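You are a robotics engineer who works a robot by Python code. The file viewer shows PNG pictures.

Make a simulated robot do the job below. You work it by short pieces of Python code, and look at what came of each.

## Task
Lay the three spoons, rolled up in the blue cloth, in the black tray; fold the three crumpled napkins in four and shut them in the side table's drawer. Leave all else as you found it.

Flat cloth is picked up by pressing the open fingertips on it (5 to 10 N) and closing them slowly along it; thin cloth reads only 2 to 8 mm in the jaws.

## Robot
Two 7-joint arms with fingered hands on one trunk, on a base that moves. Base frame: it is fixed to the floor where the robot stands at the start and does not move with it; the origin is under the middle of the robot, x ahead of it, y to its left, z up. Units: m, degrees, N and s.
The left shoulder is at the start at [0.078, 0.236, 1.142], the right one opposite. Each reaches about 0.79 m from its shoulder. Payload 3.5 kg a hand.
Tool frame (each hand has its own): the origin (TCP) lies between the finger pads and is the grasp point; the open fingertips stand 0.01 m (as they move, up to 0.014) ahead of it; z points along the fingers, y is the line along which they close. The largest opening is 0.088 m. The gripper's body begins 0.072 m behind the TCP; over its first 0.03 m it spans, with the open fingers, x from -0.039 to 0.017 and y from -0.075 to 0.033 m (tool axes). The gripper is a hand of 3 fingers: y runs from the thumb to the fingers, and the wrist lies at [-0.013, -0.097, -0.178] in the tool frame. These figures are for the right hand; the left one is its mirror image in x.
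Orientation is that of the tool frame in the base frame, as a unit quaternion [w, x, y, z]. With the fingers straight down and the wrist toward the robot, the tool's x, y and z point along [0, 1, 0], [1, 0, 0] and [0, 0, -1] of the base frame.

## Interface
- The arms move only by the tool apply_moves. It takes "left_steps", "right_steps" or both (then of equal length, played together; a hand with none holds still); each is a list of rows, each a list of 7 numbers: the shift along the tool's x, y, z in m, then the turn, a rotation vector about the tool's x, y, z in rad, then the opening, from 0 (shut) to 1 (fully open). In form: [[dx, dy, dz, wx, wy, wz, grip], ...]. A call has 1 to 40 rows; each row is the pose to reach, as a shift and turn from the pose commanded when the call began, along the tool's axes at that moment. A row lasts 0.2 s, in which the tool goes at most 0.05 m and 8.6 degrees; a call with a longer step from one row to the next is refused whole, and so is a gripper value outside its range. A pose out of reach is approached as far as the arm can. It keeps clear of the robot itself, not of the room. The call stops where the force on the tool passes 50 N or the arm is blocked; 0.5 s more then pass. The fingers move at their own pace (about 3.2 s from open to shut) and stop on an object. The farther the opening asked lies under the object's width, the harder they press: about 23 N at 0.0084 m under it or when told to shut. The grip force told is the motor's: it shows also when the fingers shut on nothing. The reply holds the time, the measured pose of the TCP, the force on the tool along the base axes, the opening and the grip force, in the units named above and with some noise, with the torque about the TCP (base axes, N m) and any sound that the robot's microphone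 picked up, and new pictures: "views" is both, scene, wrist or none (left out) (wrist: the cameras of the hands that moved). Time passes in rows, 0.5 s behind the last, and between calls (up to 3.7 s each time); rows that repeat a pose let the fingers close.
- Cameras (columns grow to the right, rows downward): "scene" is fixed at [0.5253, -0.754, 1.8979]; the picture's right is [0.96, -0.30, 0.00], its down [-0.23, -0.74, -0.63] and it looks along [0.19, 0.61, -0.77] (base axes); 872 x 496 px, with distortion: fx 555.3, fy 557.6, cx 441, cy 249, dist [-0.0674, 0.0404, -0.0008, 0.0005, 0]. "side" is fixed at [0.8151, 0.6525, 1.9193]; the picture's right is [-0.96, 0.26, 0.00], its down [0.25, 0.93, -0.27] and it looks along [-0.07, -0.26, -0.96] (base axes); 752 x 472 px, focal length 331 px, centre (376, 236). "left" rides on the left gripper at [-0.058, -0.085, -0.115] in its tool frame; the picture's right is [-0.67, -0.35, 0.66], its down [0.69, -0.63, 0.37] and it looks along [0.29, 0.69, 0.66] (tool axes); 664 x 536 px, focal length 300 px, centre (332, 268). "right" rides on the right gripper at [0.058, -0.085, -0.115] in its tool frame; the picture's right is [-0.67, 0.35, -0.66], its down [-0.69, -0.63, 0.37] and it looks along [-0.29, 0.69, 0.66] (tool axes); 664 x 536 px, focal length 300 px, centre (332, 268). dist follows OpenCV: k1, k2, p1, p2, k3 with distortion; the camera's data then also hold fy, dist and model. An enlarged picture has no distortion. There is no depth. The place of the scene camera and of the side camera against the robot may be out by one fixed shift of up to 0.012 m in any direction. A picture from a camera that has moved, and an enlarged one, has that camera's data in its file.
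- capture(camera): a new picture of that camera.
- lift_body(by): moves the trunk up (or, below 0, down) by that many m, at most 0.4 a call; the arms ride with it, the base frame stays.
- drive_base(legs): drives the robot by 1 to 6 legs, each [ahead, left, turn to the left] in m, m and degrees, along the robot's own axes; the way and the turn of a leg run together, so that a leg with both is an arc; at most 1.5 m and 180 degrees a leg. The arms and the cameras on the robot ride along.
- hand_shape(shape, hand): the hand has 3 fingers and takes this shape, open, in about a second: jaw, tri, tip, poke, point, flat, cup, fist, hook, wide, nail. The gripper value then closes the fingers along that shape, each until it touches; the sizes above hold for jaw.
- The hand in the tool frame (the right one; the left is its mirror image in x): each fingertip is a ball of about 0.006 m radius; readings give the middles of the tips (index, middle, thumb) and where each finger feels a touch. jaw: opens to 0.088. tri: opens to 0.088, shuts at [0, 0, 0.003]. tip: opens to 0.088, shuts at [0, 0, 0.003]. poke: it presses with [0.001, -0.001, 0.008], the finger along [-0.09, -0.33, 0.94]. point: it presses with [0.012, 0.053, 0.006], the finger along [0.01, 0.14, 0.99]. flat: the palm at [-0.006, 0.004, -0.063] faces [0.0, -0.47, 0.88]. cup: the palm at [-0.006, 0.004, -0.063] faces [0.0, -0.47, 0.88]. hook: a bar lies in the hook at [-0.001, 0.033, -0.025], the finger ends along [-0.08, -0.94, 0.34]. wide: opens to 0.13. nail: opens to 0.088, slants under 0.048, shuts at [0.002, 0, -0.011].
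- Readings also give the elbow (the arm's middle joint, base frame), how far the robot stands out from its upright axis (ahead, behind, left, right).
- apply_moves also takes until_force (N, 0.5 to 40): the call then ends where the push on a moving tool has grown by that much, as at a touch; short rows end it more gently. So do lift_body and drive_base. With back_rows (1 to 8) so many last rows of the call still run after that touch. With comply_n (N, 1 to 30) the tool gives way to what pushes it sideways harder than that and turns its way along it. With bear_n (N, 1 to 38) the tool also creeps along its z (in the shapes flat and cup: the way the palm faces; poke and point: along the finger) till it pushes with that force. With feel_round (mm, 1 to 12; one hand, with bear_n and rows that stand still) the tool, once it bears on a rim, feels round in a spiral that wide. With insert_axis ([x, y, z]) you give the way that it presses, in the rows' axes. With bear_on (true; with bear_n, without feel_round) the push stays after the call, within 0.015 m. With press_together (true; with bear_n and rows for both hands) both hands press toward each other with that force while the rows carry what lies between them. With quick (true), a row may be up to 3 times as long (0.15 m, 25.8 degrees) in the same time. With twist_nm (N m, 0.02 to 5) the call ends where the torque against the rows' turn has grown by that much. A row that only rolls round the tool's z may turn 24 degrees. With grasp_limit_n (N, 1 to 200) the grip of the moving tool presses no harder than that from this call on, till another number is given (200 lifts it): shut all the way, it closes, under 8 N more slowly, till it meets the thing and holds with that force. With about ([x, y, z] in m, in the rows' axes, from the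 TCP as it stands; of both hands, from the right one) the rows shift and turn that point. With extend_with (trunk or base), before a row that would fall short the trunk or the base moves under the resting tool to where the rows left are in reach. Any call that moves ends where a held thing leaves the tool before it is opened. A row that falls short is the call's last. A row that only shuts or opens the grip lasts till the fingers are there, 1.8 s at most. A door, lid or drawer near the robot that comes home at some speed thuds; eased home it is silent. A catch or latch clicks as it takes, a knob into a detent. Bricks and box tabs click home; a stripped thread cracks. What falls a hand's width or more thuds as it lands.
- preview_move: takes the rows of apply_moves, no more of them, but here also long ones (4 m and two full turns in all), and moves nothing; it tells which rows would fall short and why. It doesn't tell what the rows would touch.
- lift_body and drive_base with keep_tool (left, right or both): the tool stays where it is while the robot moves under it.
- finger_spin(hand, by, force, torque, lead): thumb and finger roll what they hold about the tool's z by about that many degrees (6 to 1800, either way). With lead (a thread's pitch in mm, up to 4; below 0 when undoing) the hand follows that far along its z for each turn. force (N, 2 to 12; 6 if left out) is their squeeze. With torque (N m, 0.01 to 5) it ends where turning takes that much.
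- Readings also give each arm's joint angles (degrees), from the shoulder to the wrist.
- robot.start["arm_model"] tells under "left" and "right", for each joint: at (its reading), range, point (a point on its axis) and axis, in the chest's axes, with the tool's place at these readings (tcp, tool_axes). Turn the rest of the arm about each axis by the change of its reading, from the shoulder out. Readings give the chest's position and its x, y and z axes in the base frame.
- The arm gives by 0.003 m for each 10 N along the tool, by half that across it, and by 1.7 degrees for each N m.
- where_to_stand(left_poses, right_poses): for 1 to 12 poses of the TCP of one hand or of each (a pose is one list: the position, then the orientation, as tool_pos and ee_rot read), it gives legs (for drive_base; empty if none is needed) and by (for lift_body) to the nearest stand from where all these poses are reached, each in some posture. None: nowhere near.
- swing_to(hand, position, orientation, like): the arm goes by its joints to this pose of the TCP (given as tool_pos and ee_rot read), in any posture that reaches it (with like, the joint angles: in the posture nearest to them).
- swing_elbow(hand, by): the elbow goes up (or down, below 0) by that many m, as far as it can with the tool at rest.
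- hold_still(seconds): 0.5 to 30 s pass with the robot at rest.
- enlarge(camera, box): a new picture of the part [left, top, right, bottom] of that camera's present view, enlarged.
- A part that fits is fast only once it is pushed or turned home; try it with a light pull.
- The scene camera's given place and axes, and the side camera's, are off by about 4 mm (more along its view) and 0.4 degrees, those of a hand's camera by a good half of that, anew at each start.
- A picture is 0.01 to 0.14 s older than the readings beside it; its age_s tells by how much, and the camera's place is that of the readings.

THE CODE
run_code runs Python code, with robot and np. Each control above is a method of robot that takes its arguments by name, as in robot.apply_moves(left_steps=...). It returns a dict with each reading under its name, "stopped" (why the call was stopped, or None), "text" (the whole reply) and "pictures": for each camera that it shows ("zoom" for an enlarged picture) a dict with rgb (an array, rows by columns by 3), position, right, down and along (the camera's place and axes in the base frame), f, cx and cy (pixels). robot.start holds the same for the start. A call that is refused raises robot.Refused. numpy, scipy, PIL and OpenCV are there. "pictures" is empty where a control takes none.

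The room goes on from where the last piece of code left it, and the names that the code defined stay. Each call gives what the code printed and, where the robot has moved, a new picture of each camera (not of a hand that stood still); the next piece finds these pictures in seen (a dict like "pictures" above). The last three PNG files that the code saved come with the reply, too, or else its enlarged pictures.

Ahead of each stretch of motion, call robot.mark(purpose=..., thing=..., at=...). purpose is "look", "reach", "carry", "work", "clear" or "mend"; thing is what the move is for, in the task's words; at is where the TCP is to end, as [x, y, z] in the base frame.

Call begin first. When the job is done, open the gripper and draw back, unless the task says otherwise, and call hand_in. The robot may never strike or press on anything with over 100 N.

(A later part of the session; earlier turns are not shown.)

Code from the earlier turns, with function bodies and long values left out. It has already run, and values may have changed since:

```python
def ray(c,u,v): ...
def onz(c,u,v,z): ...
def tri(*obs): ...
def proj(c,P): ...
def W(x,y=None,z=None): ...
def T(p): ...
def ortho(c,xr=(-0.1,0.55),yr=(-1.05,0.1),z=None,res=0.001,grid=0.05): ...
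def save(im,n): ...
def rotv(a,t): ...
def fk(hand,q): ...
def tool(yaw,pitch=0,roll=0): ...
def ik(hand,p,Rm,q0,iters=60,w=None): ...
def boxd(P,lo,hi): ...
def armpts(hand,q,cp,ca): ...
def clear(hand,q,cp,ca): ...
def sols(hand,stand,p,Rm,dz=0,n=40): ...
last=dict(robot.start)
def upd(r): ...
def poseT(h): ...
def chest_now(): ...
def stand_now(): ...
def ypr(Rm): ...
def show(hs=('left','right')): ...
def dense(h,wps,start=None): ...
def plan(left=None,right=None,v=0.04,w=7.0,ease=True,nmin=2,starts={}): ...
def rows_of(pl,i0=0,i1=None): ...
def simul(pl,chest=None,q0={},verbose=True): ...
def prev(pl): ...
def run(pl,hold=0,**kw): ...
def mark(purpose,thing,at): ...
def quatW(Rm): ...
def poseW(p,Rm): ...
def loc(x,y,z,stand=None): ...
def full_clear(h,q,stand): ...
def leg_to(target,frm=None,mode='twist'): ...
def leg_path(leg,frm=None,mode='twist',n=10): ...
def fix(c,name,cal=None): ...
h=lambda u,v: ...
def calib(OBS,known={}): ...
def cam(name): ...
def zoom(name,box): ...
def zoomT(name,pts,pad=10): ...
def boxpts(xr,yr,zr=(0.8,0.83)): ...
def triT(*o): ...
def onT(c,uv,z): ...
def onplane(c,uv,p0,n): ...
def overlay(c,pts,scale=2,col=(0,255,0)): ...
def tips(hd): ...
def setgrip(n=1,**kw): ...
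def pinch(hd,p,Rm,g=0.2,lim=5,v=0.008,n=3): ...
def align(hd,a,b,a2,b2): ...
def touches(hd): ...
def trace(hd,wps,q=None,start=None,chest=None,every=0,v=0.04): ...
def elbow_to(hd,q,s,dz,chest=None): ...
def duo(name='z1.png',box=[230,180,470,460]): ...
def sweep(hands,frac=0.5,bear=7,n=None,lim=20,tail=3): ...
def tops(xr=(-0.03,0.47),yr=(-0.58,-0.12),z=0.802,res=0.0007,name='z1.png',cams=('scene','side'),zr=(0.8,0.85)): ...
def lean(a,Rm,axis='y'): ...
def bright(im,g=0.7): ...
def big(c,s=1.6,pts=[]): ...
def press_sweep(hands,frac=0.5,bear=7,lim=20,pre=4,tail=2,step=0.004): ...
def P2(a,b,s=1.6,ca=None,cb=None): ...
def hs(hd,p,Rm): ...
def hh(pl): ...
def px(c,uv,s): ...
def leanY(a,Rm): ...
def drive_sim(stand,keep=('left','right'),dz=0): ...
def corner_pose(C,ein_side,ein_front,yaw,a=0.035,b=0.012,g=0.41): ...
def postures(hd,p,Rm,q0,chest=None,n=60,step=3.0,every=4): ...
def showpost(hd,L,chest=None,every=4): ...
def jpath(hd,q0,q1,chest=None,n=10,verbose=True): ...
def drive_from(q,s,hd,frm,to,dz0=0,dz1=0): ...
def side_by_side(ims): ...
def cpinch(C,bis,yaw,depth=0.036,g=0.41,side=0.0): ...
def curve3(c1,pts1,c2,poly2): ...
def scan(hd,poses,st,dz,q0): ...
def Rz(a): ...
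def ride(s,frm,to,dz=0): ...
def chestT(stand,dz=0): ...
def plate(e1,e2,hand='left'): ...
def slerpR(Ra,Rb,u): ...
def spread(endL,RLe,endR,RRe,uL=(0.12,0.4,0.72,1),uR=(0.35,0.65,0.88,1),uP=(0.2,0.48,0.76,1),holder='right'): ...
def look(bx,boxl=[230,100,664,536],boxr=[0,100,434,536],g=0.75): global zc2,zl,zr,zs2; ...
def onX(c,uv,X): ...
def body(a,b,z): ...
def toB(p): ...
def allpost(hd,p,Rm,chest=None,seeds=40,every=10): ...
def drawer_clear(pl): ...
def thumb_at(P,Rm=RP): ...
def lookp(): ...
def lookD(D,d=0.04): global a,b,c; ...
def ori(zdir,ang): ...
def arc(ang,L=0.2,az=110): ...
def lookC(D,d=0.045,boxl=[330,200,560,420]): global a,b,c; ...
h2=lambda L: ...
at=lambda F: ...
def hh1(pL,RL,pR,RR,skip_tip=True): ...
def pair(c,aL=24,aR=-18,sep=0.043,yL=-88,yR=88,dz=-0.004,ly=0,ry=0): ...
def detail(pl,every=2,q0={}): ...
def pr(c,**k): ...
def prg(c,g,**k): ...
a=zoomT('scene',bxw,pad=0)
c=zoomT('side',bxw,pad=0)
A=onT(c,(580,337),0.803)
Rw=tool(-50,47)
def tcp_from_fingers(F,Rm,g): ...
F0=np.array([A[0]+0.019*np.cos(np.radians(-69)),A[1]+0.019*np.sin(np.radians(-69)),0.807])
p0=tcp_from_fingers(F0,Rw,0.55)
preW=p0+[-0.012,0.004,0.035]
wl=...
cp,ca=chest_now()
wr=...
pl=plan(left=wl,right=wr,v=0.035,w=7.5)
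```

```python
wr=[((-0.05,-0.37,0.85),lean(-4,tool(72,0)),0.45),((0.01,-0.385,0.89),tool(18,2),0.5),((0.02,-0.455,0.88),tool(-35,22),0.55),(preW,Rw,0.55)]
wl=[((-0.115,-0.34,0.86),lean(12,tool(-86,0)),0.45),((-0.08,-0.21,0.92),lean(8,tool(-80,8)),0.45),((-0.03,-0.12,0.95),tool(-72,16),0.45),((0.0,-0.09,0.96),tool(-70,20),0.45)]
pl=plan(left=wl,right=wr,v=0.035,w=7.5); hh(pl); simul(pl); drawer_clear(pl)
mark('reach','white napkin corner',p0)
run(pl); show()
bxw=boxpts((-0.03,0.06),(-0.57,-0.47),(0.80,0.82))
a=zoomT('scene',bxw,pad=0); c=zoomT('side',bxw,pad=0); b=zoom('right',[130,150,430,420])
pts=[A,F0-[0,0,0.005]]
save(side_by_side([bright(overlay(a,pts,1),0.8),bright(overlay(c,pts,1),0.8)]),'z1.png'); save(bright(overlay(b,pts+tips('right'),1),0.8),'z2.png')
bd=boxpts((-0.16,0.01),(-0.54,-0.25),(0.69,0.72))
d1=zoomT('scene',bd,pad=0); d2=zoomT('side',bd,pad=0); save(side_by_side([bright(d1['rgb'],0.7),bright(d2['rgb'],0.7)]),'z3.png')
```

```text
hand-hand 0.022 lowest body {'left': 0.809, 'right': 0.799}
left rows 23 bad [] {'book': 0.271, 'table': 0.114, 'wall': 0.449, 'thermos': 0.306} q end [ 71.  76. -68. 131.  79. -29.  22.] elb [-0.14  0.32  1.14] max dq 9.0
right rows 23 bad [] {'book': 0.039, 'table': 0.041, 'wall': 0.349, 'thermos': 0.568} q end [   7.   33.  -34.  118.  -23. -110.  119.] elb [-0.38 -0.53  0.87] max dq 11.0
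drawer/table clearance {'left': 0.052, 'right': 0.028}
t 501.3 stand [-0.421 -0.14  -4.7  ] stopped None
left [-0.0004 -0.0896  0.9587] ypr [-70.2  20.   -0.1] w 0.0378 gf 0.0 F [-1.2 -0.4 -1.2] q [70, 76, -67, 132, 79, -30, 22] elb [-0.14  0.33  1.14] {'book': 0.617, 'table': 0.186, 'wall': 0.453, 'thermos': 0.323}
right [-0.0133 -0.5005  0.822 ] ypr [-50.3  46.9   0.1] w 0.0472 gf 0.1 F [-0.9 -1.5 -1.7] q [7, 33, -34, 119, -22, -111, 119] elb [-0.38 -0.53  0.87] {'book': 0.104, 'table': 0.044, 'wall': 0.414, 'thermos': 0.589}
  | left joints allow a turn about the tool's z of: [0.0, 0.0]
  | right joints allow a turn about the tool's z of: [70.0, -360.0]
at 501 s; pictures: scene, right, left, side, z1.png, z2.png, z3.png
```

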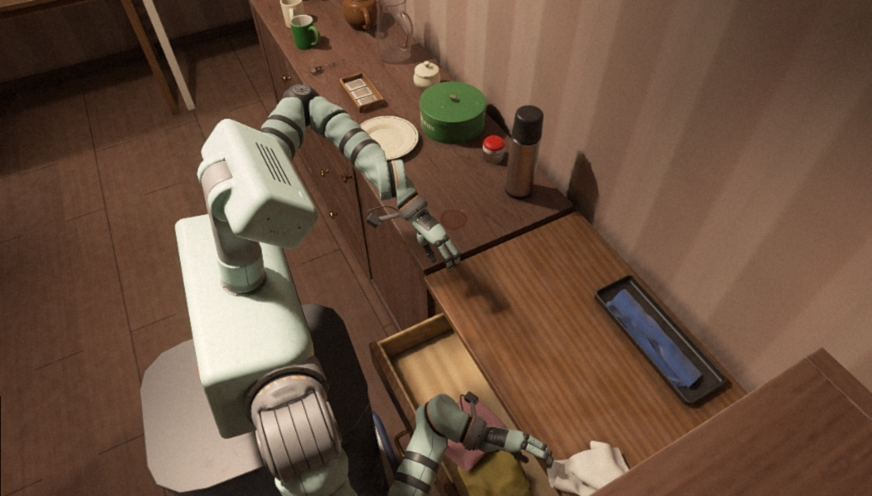

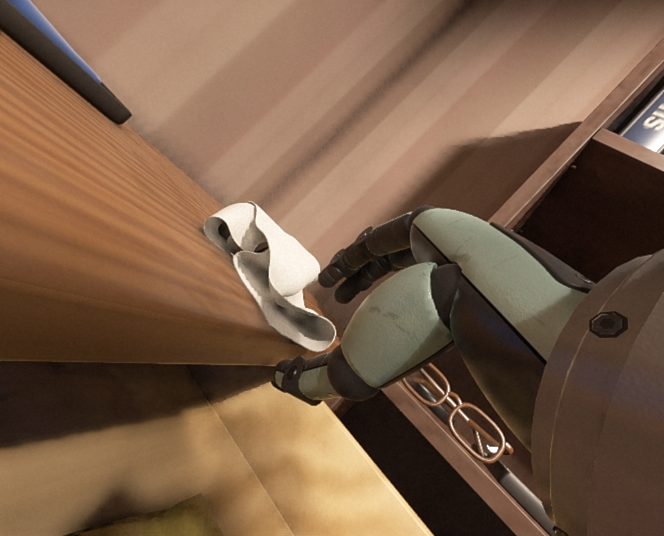

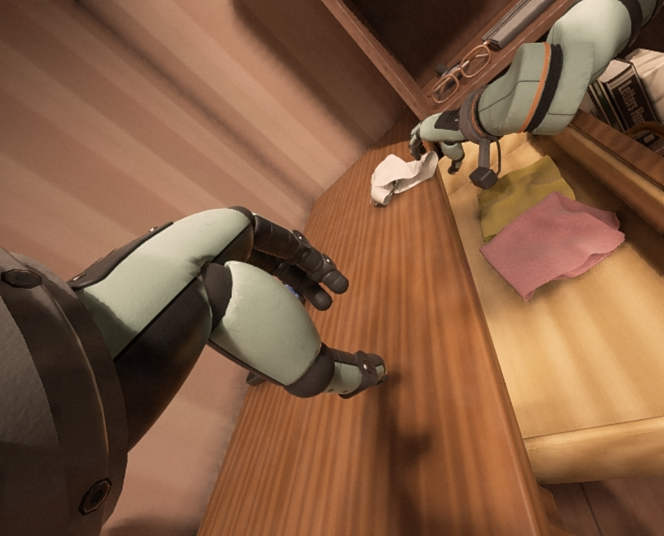

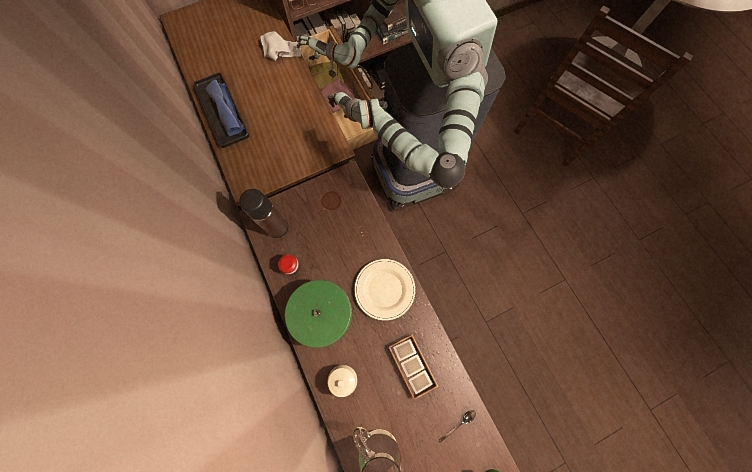

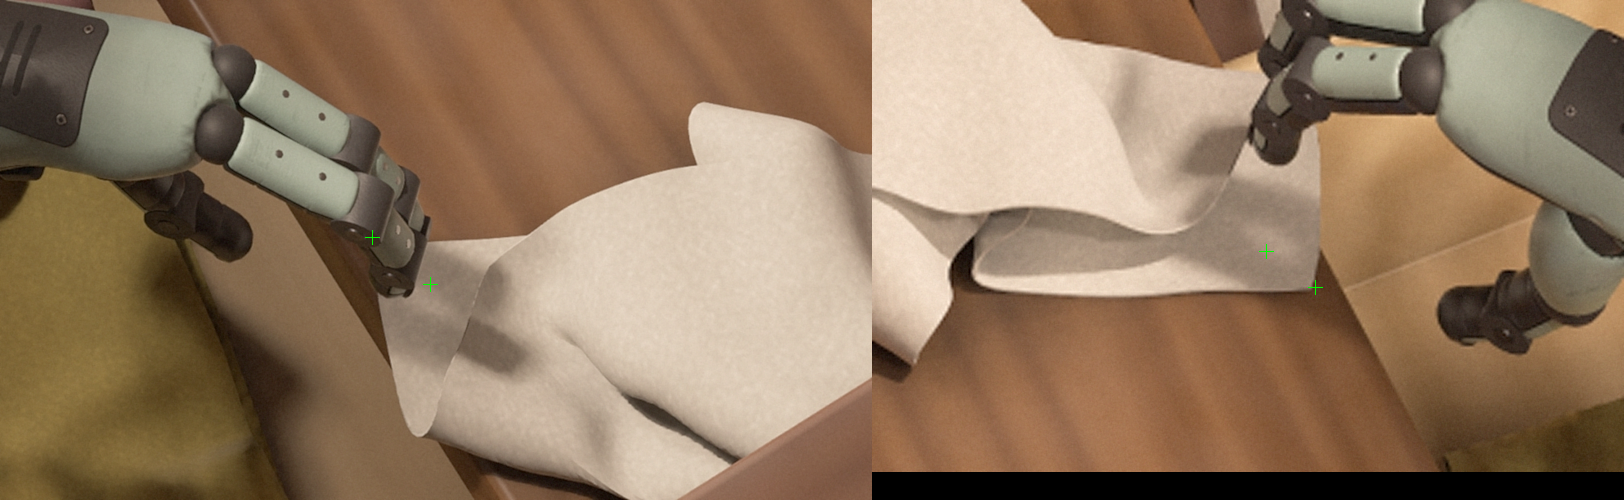

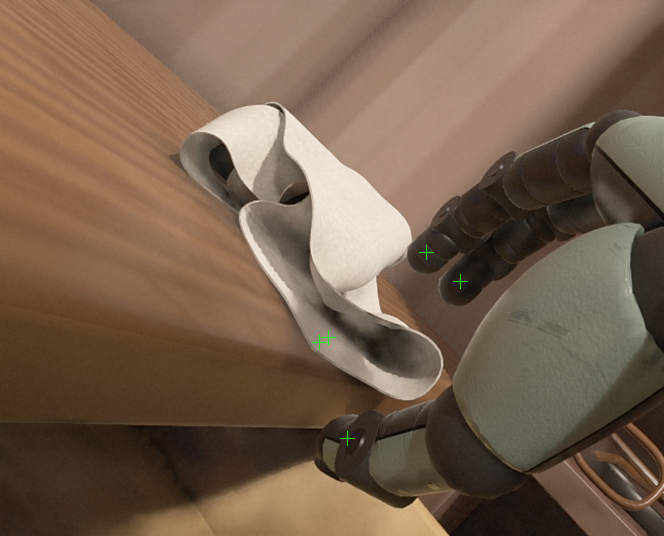

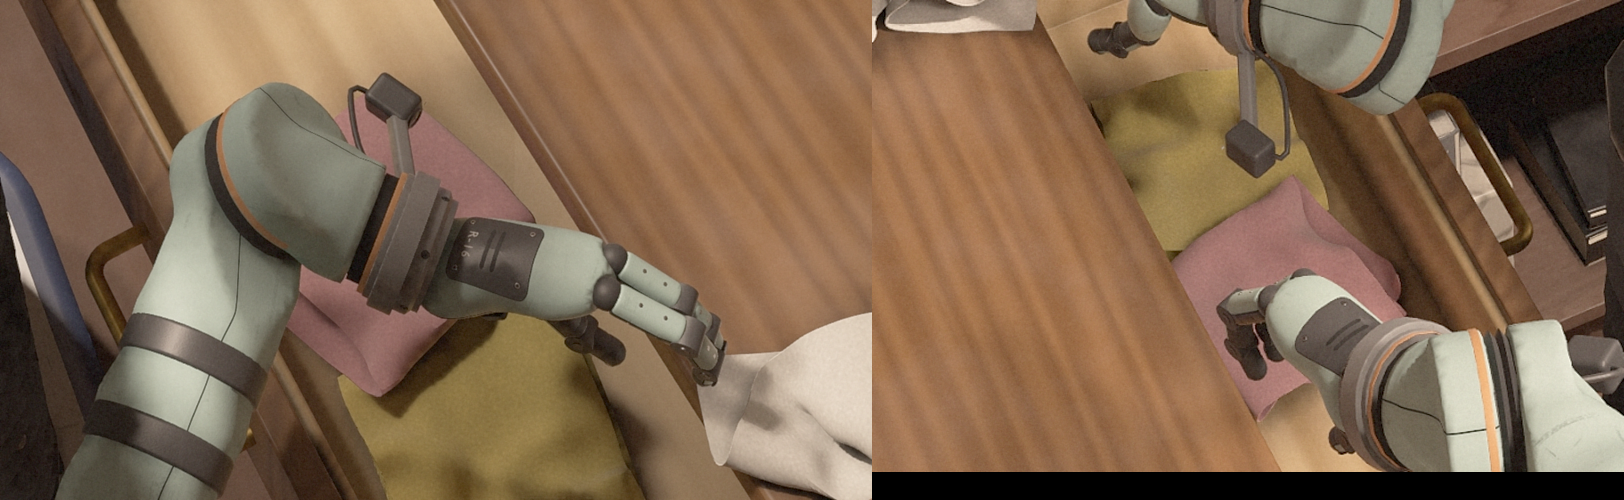

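```python
print(triT((c,442,290),(b,312,347)))
print('table edge',[onT(c,uv,0.80).round(4) for uv in ((452,255),(500,340),(560,445))])
b2=zoom('right',[230,280,350,380]); l2=zoom('left',[465,150,640,315])
save(side_by_side([bright(overlay(b2,[A,F0-[0,0,0.005]],1),0.9),bright(l2['rgb'],0.9)]),'z2.png')
```

```text
(array([ 0.0059, -0.5074,  0.8007]), [0.0004, 0.0004])
table edge [array([-0.0013, -0.5178,  0.8   ]), array([-0.002 , -0.4869,  0.8   ]), array([-0.0029, -0.4492,  0.8   ])]
at 501 s; pictures: z2.png
```

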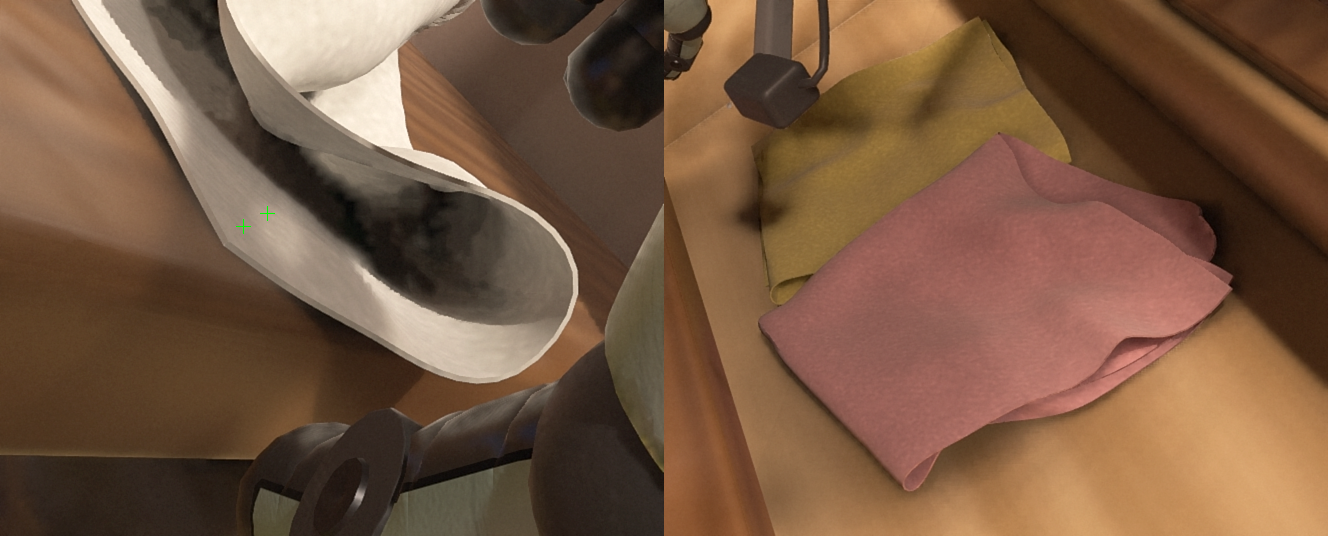

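```python
print(last['right_fingertips'])
ft=np.array(last['right_fingertips']); off=ft[:2].mean(0)
A=np.array([0.0059,-0.5074,0.801]); F0=np.array([0.0127,-0.5251,0.8045])
p0=F0-Rw@off; print(p0,'thumb',p0+Rw@ft[2])
pl=plan(right=[(p0+[-0.001,0,0.012],Rw,0.55),(p0,Rw,0.55)],v=[0.006,0.003],w=4,ease=False)
run(pl,until_force=5); show(); print(tips('right')); print(last['text'][-900:])
b=zoom('right',[200,200,420,420]); c=zoomT('side',bxw,pad=0); a=zoomT('scene',bxw,pad=0)
save(side_by_side([bright(a['rgb'],0.8),bright(c['rgb'],0.8)]),'z1.png'); save(bright(overlay(b,tips('right'),1),0.8),'z2.png')
```

```text
[[0.0053, 0.0296, 0.0029], [-0.0088, 0.0305, 0.0022], [0.0006, -0.0301, 0.0019]]
[-0.0003 -0.5068  0.7843] thumb [-0.0122 -0.4918  0.761 ]
STOPPED stopped in row 9 (right hand): the force on the tool changed by as much as was asked; the commanded pose now lies on the row's line, as far along as the tool got
t 504.2 stand [-0.421 -0.14  -4.7  ] stopped stopped in row 9 (right hand): the force on the tool changed by as much as was asked; the commanded pose now lies on the row's line, as far along as the tool got
left [-0.0007 -0.0894  0.9588] ypr [-70.2  20.   -0.1] w 0.0378 gf 0.1 F [-0.7 -0.5 -2.7] q [70, 76, -67, 132, 79, -30, 22] elb [-0.14  0.33  1.14] {'book': 0.618, 'table': 0.186, 'wall': 0.453, 'thermos': 0.323}
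right [-0.0004 -0.5071  0.7855] ypr [-50.2  47.1  -0. ] w 0.0482 gf 0.0 F [ 0.1 -2.6  2.4] q [8, 32, -35, 110, -26, -106, 124] elb [-0.37 -0.53  0.86] {'book': 0.109, 'table': 0.021, 'wall': 0.419, 'thermos': 0.585}
  | right joints allow a turn about the tool's z of: [70.0, -360.0]
  | stopped in row 9 (right hand): the force on the tool changed by as much as was asked; the commanded pose now lies on the row's line, as far along as the tool got
[array([ 0.0191, -0.5222,  0.806 ]), array([ 0.0074, -0.5304,  0.806 ]), array([-0.0122, -0.492 ,  0.7622])]
0.8143, -0.4775, 0.7855]
right_ee_rot: [0.361, 0.828, 0.393, 0.171]
right_wrist_force: [0.6, -2.5, 2.4]
right_ft_torque: [-0.06, -0.28, 0.55]
right_gripper_width: 0.0482
right_finger_force: 0.0
right_shape: jaw
right_fingertips: [[0.0053, 0.0314, 0.0037], [-0.0089, 0.0306, 0.0028], [0.0006, -0.0301, 0.0019]]
right_joint angles: [8.3, 32.2, -34.8, 110.1, -25.5, -105.9, 123.7]
right_elbow: [0.453, -0.569, 0.865]
right joints allow a turn about the tool's z of: [70.0, -360.0]
trunk travel left (down, up): [-0.213, 0.242]
robot x, y, heading: [0.3313, -0.197, 6.3]
stands out: [0.48, 0.25, 0.55, 0.46]
chest position: [0.3461, -0.1926, 1.1351]
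chest axes: [[0.9817, 0.1078, -0.1569], [-0.1093, 0.994, -0.0005], [0.1559, 0.0176, 0.9876]]
stopped in row 9 (right hand): the force on the tool changed by as much as was asked; the commanded pose now lies on the row's line, as far along as the tool got
at 504 s; pictures: scene, right, side, z1.png, z2.png
```

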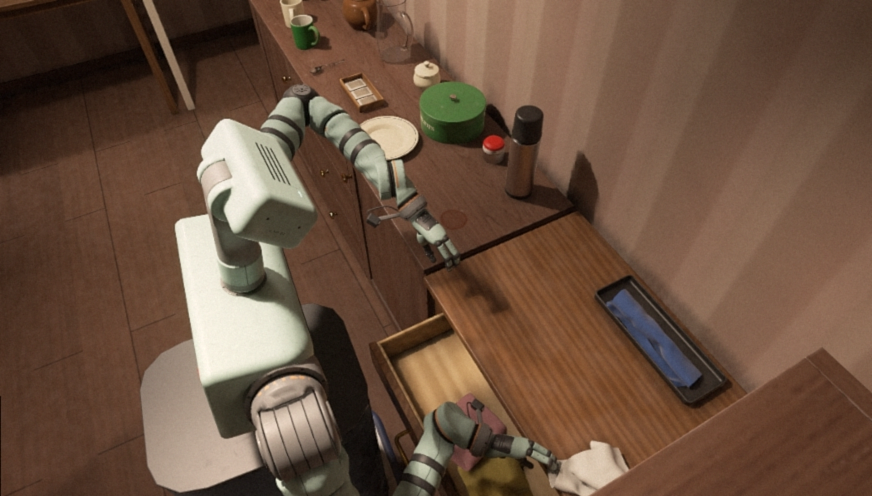

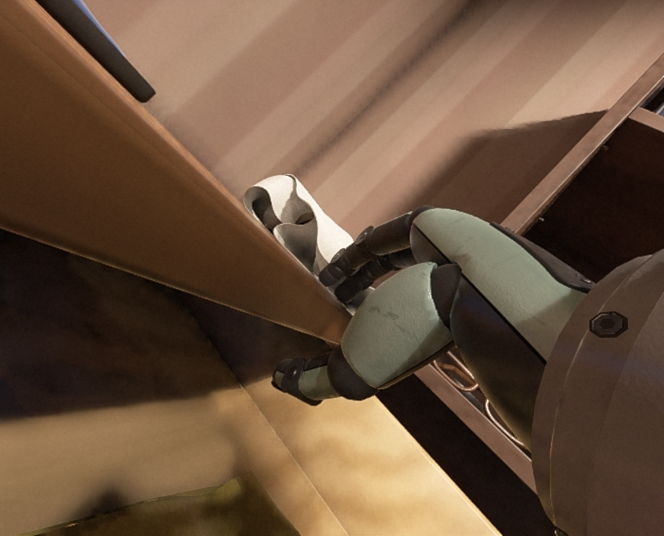

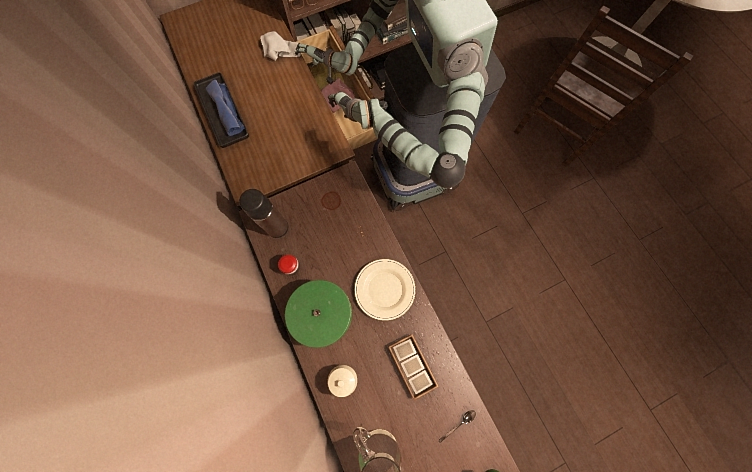

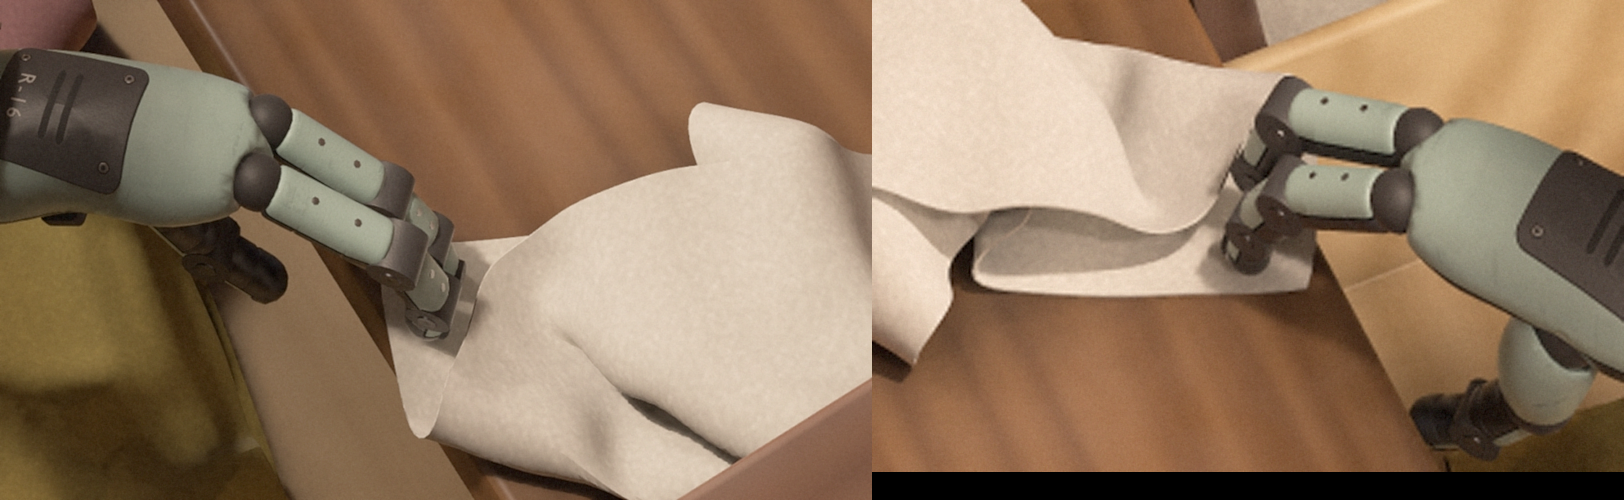

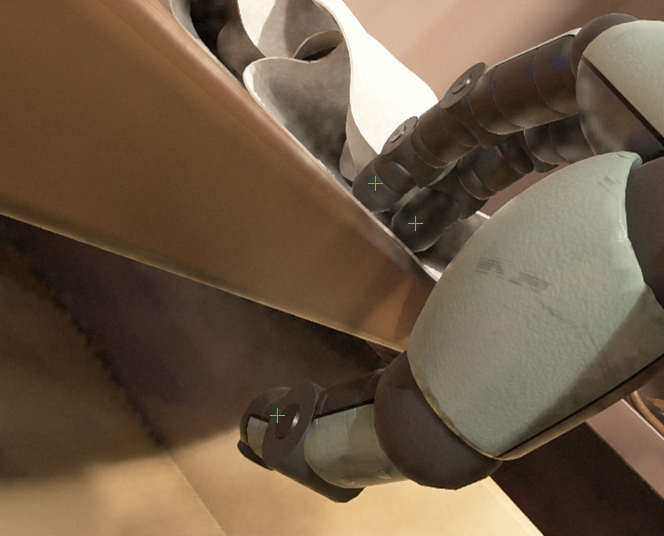

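```python
pc,_=poseT('right'); pc=pc+[0,0,-0.0006]
mark('work','white napkin: slide its corner over the edge and pinch it',pc+[-0.018,0,0]+Rw[:,1]*0.044*0.55)
pl=plan(right=[(pc+[-0.018,0,0]+Rw[:,1]*0.044*0.2,Rw,0.35)],v=0.003,w=4)
run(pl); show(); print(tips('right'))
b=zoom('right',[220,220,400,400]); c=zoomT('side',bxw,pad=0); a=zoomT('scene',bxw,pad=0)
save(side_by_side([bright(a['rgb'],0.8),bright(c['rgb'],0.8)]),'z1.png'); save(bright(overlay(b,tips('right'),1),0.7),'z2.png')
```

```text
t 506.1 stand [-0.421 -0.14  -4.7  ] stopped None
left [-0.0007 -0.0895  0.9589] ypr [-70.2  20.   -0.1] w 0.0378 gf 0.1 F [-0.8 -0.5 -2.7] q [70, 76, -67, 132, 79, -30, 22] elb [-0.14  0.33  1.14] {'book': 0.618, 'table': 0.187, 'wall': 0.453, 'thermos': 0.323}
right [-0.0146 -0.5115  0.7921] ypr [-49.8  47.1  -0.1] w 0.0299 gf 0.1 F [-0.5 -3.3 -0.4] q [6, 34, -34, 114, -26, -106, 123] elb [-0.39 -0.53  0.87] {'book': 0.102, 'table': 0.037, 'wall': 0.412, 'thermos': 0.6}
  | right joints allow a turn about the tool's z of: [70.0, -360.0]
[array([ 0.0004, -0.5204,  0.8054]), array([-0.0114, -0.5308,  0.8053]), array([-0.0203, -0.5034,  0.7806])]
at 506 s; pictures: scene, right, side, z1.png, z2.png
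```

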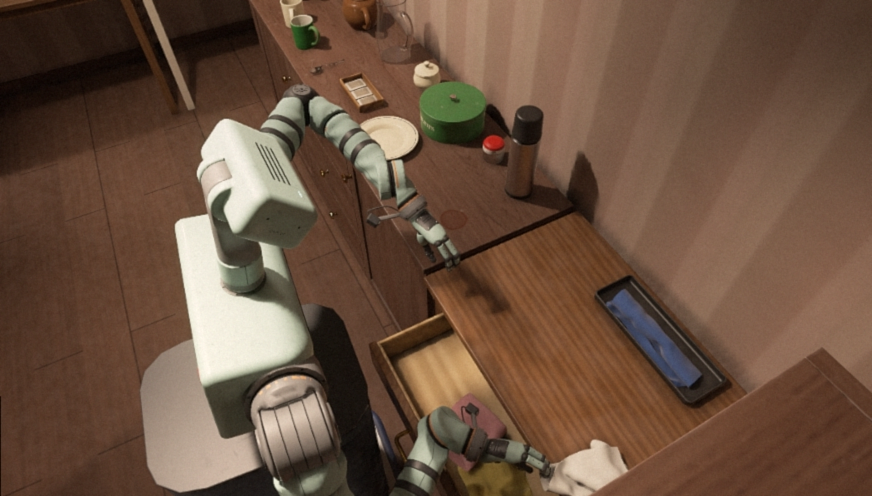

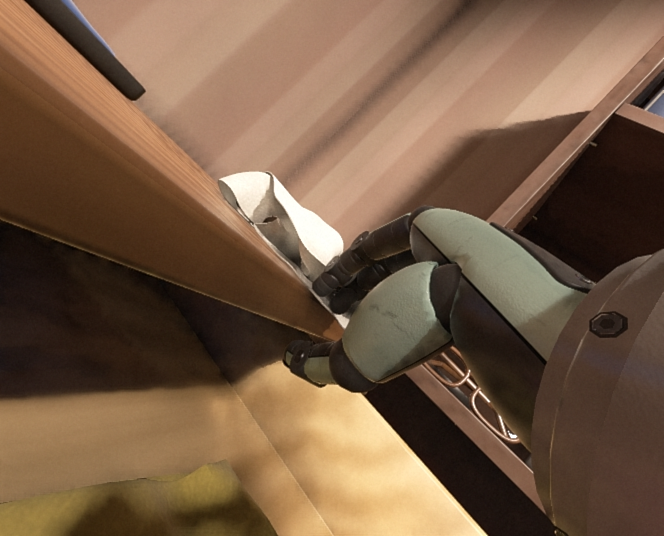

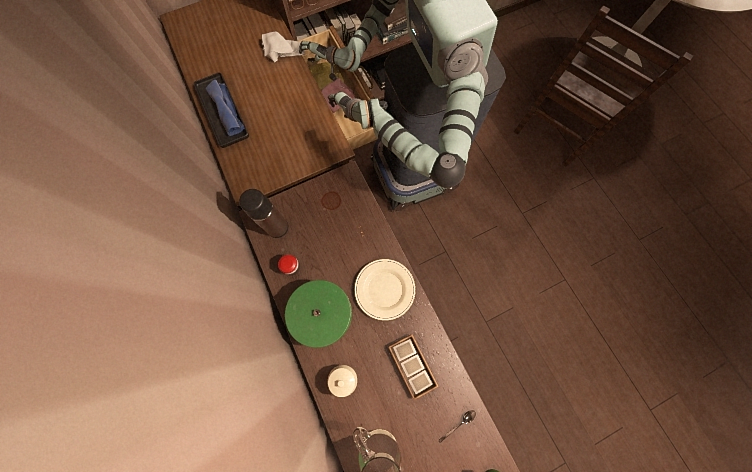

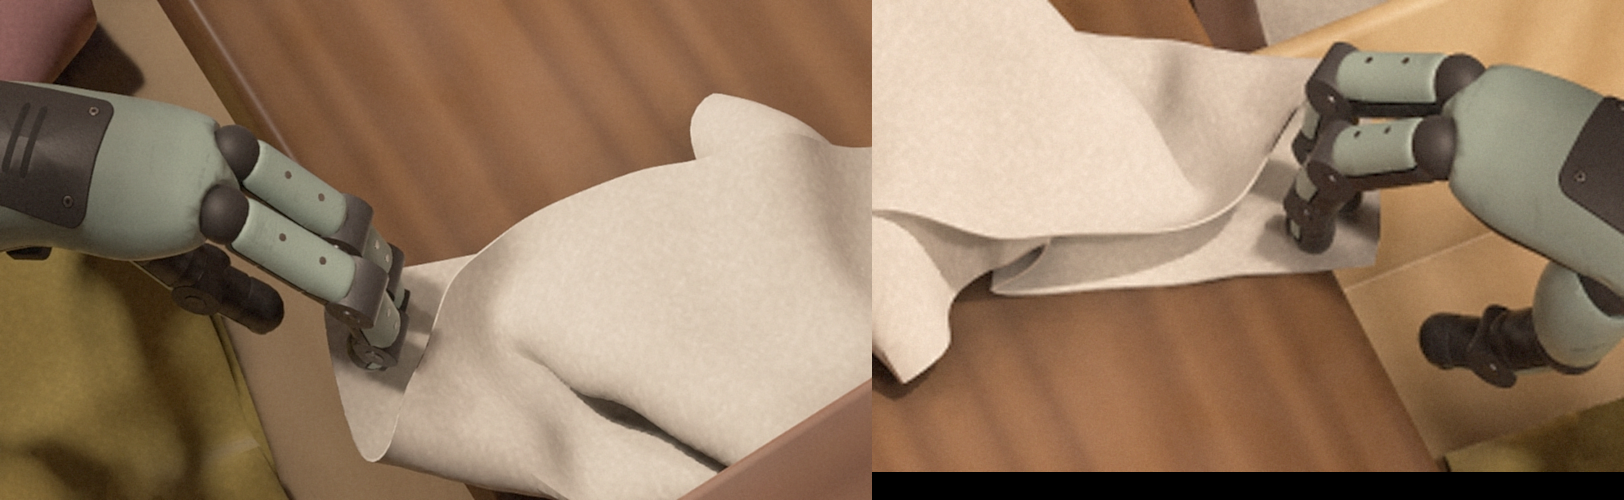

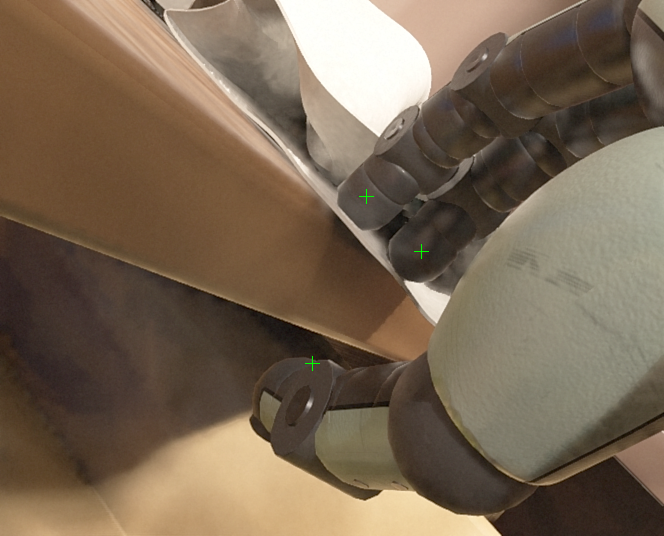

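```python
pc,_=poseT('right')
pl=plan(right=[(pc+Rw[:,1]*0.044*0.35+[-0.001,0.0,0.001],Rw,0.0)],v=0.002,w=4,ease=False)
run(pl,hold=2,grasp_limit_n=13); show(); print(tips('right'))
b=zoom('right',[240,220,400,380]); c=zoomT('side',bxw,pad=0); a=zoomT('scene',bxw,pad=0)
save(side_by_side([bright(a['rgb'],0.8),bright(c['rgb'],0.8)]),'z1.png'); save(bright(overlay(b,tips('right'),1),0.7),'z2.png')
```

```text
t 508.8 stand [-0.421 -0.14  -4.7  ] stopped None
left [-0.0008 -0.0893  0.9588] ypr [-70.2  20.   -0.1] w 0.0378 gf 0.1 F [-0.7 -0.5 -2.6] q [70, 76, -67, 132, 79, -30, 22] elb [-0.14  0.33  1.14] {'book': 0.618, 'table': 0.186, 'wall': 0.453, 'thermos': 0.323}
right [-0.0091 -0.5192  0.8045] ypr [-49.7  47.1  -0. ] w 0.0 gf 4.8 F [-1.4 -2.9  0.2] q [6, 35, -32, 115, -24, -105, 121] elb [-0.38 -0.54  0.87] {'book': 0.096, 'table': 0.036, 'wall': 0.406, 'thermos': 0.602}
  | right joints allow a turn about the tool's z of: [80.0, -360.0]
[array([-0.0003, -0.5207,  0.806 ]), array([-0.0135, -0.5283,  0.8037]), array([-0.0098, -0.5188,  0.7972])]
at 509 s; pictures: scene, right, side, z1.png, z2.png
```

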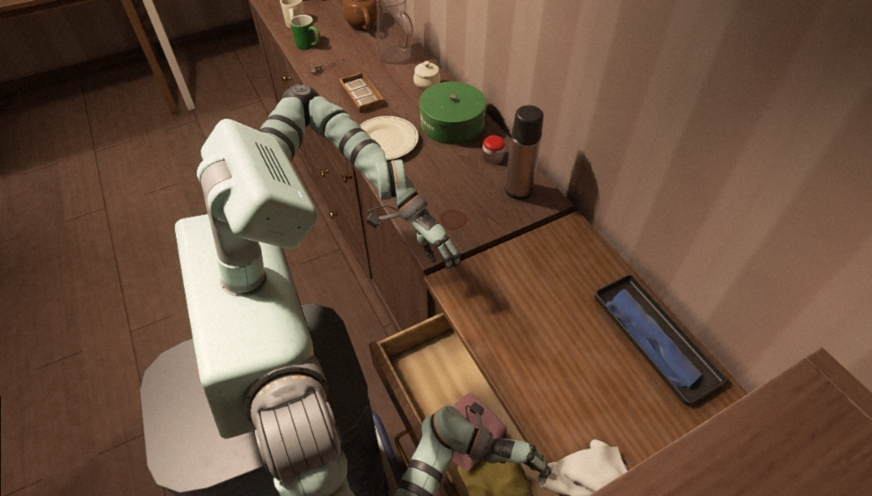

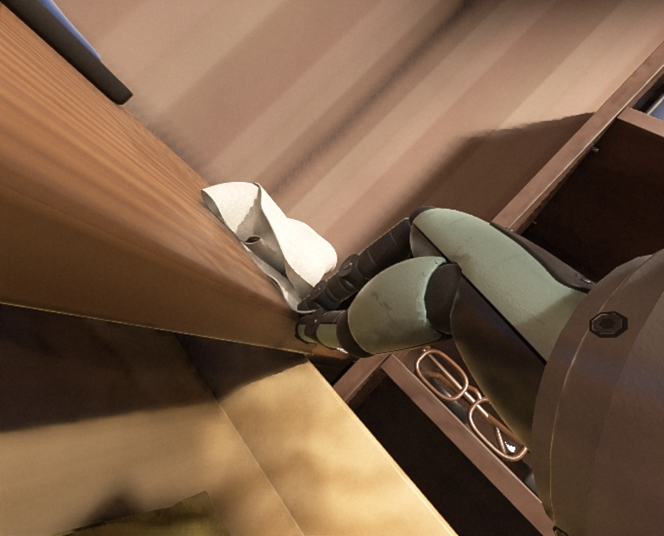

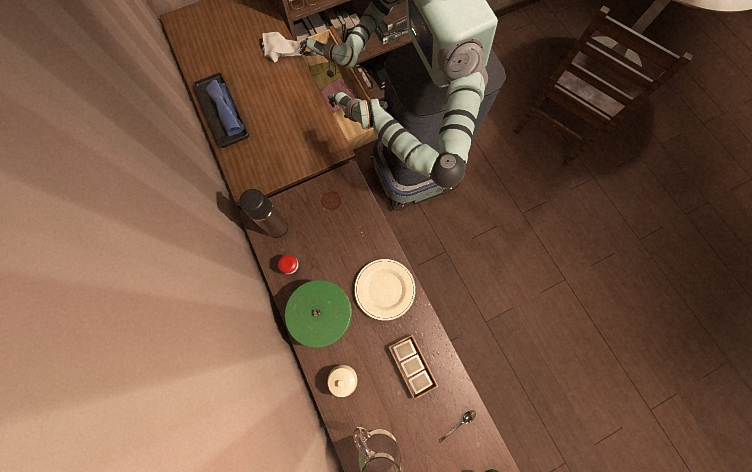

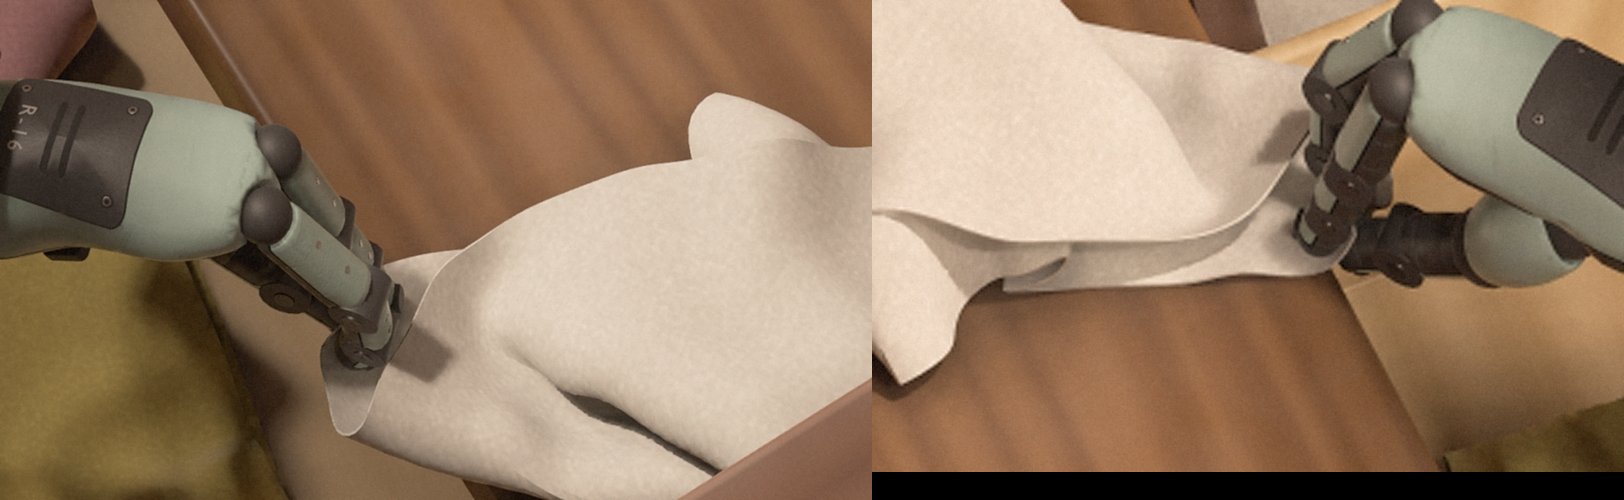

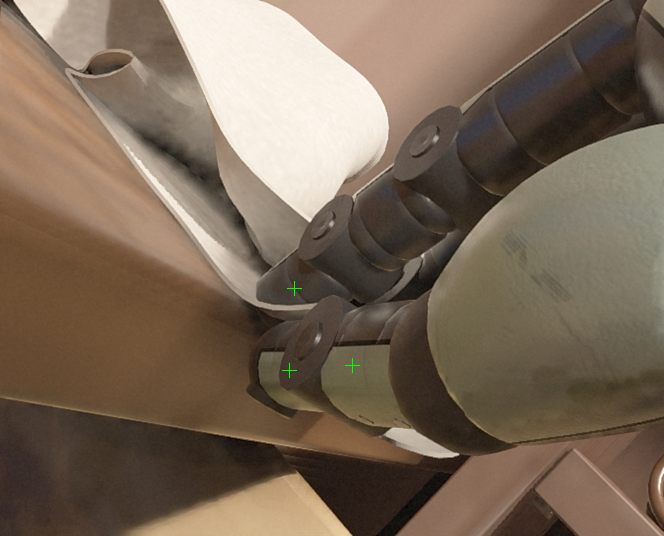

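```python
wr=[((-0.008,-0.515,0.825),Rw,0),((0.03,-0.47,0.92),tool(-42,40),0),((0.09,-0.37,1.05),tool(-15,30),0),((0.125,-0.27,1.145),tool(10,26),0)]
pl=plan(right=wr,v=[0.005,0.022,0.03,0.03],w=6); hh(pl); simul(pl); drawer_clear(pl); detail(pl,4)
mark('work','white napkin: hang it out by a corner',(0.125,-0.27,1.145))
run(pl,hold=1); show()
look(boxpts((0.03,0.22),(-0.38,-0.16),(0.80,1.16)),boxl=[0,0,500,420],boxr=[0,130,414,500],g=0.9)
```

```text
hand-hand 0.153 lowest body {'right': 0.782}
right rows 22 bad [] {'book': 0.093, 'table': 0.033, 'wall': 0.375, 'thermos': 0.47} q end [  66.   12.   -4.  115.   61. -133.   65.] elb [-0.1 -0.4  1. ] max dq 7.0
drawer/table clearance {'right': 0.022}
r 0 [-0.009 -0.519  0.804] [   6.   35.  -33.  114.  -24. -105.  121.] ok elb [-0.38 -0.54  0.87] wr [-0.15 -0.38  0.85] 0.096 0.033
r 4 [-0.008 -0.517  0.818] [   7.   35.  -32.  117.  -23. -106.  119.] ok elb [-0.38 -0.54  0.87] wr [-0.14 -0.37  0.87] 0.097 0.035
r 8 [ 0.009 -0.496  0.871] [  11.   35.  -28.  126.  -12. -109.  108.] ok elb [-0.36 -0.54  0.88] wr [-0.14 -0.37  0.93] 0.095 0.074
r 12 [ 0.046 -0.448  0.955] [  24.   30.  -21.  133.    8. -116.   90.] ok elb [-0.29 -0.52  0.88] wr [-0.11 -0.35  1.04] 0.117 0.159
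r 16 [ 0.087 -0.377  1.042] [  42.   20.  -11.  131.   35. -127.   75.] ok elb [-0.19 -0.46  0.91] wr [-0.08 -0.34  1.15] 0.172 0.16
r 20 [ 0.117 -0.298  1.121] [  61.   13.   -5.  121.   56. -133.   67.] ok elb [-0.12 -0.41  0.97] wr [-0.05 -0.32  1.24] 0.223 0.147
r 22 [ 0.125 -0.27   1.145] [  66.   12.   -4.  115.   61. -133.   65.] ok elb [-0.1 -0.4  1. ] wr [-0.04 -0.31  1.26] 0.237 0.159
t 515.0 stand [-0.421 -0.14  -4.7  ] stopped None
left [-0.0004 -0.0889  0.9588] ypr [-70.2  20.   -0.1] w 0.0378 gf 0.1 F [-1.9 -1.5 -3.5] q [70, 76, -67, 132, 78, -30, 22] elb [-0.14  0.33  1.14] {'book': 0.618, 'table': 0.187, 'wall': 0.452, 'thermos': 0.322}
right [ 0.1272 -0.2728  1.1437] ypr [ 9.5 26.   0.3] w 0.0 gf 12.8 F [ 0.6 -1.2 -1.6] q [66, 12, -3, 116, 62, -134, 66] elb [-0.1 -0.4  1. ] {'book': 0.237, 'table': 0.158, 'wall': 0.377, 'thermos': 0.473}
  | right joints allow a turn about the tool's z of: [60.0, -140.0]
at 518 s; pictures: scene, right, side, z1.png, z2.png
```

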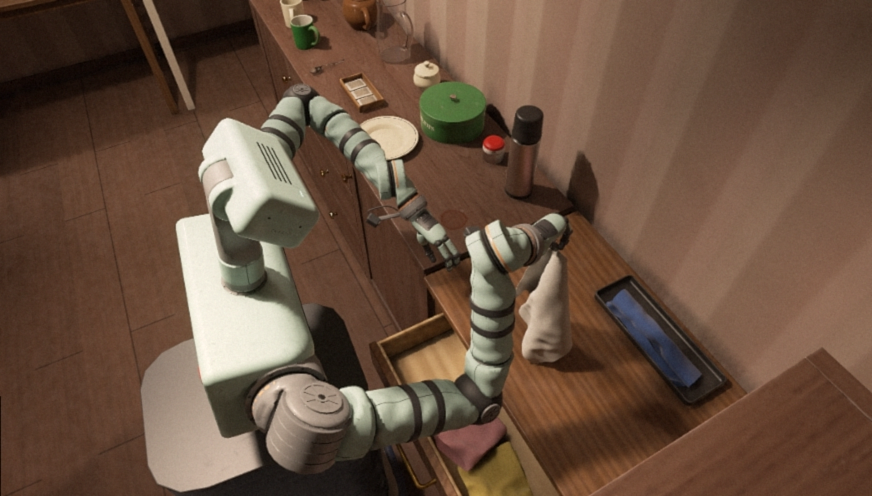

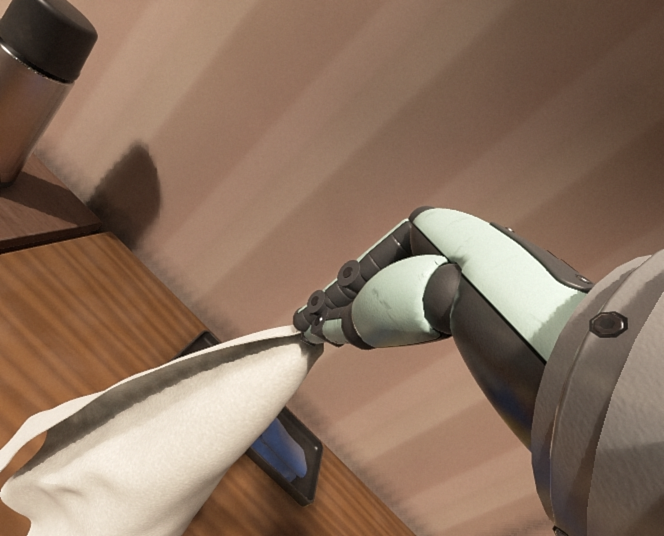

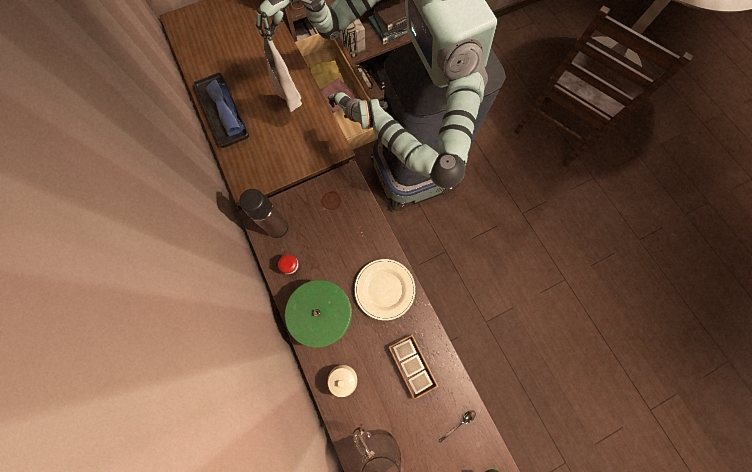

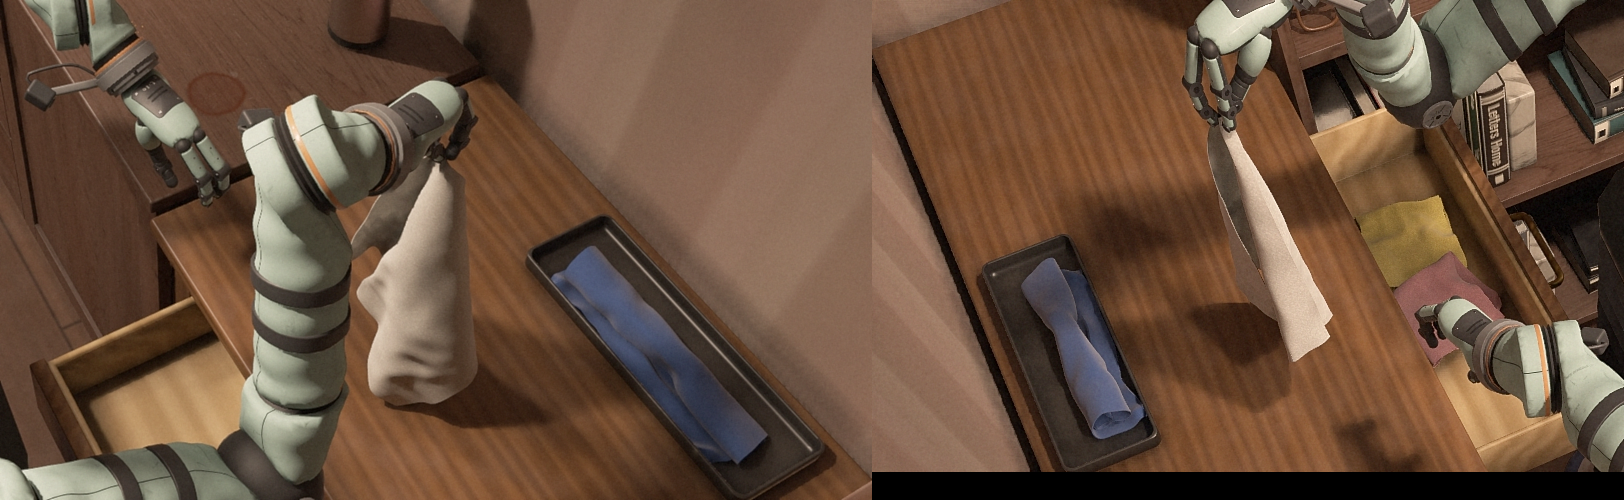

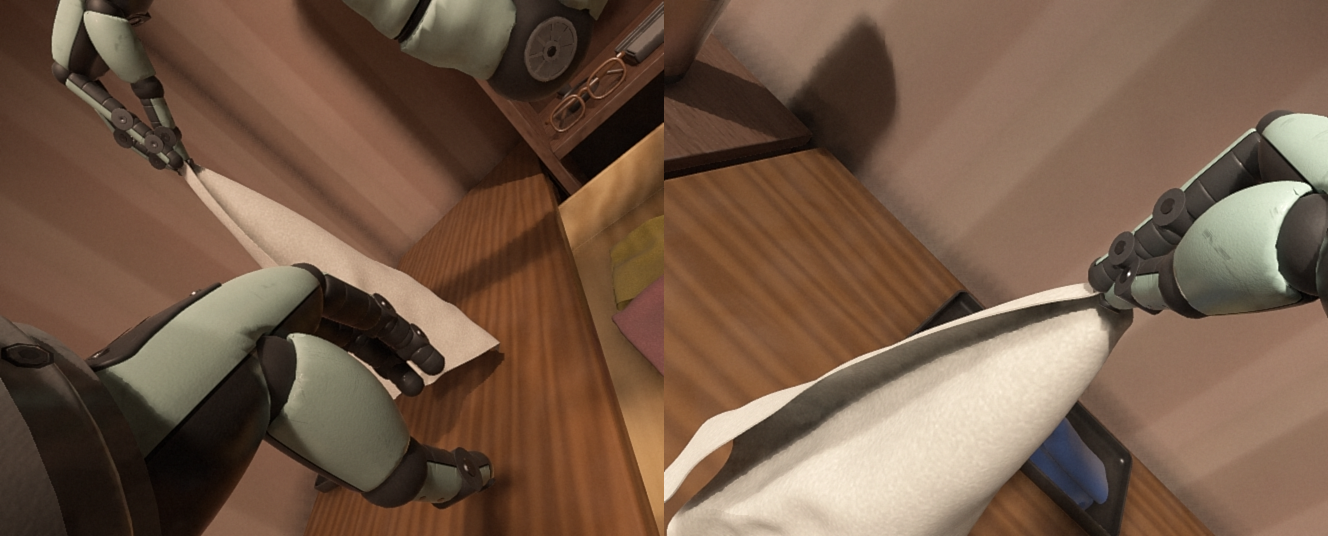

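```python
zc2=zoom('scene',[480,235,620,375]); zs2=zoom('side',[235,25,335,120]); zl=zoom('left',[120,100,400,330]); zr=zoom('right',[0,300,330,536])
save(side_by_side([bright(zc2['rgb'],1.0),bright(zs2['rgb'],1.1)]),'z1.png')
save(side_by_side([bright(zl['rgb'],1.0),bright(zr['rgb'],1.2)]),'z2.png')
```

```text
at 518 s; pictures: z1.png, z2.png
```

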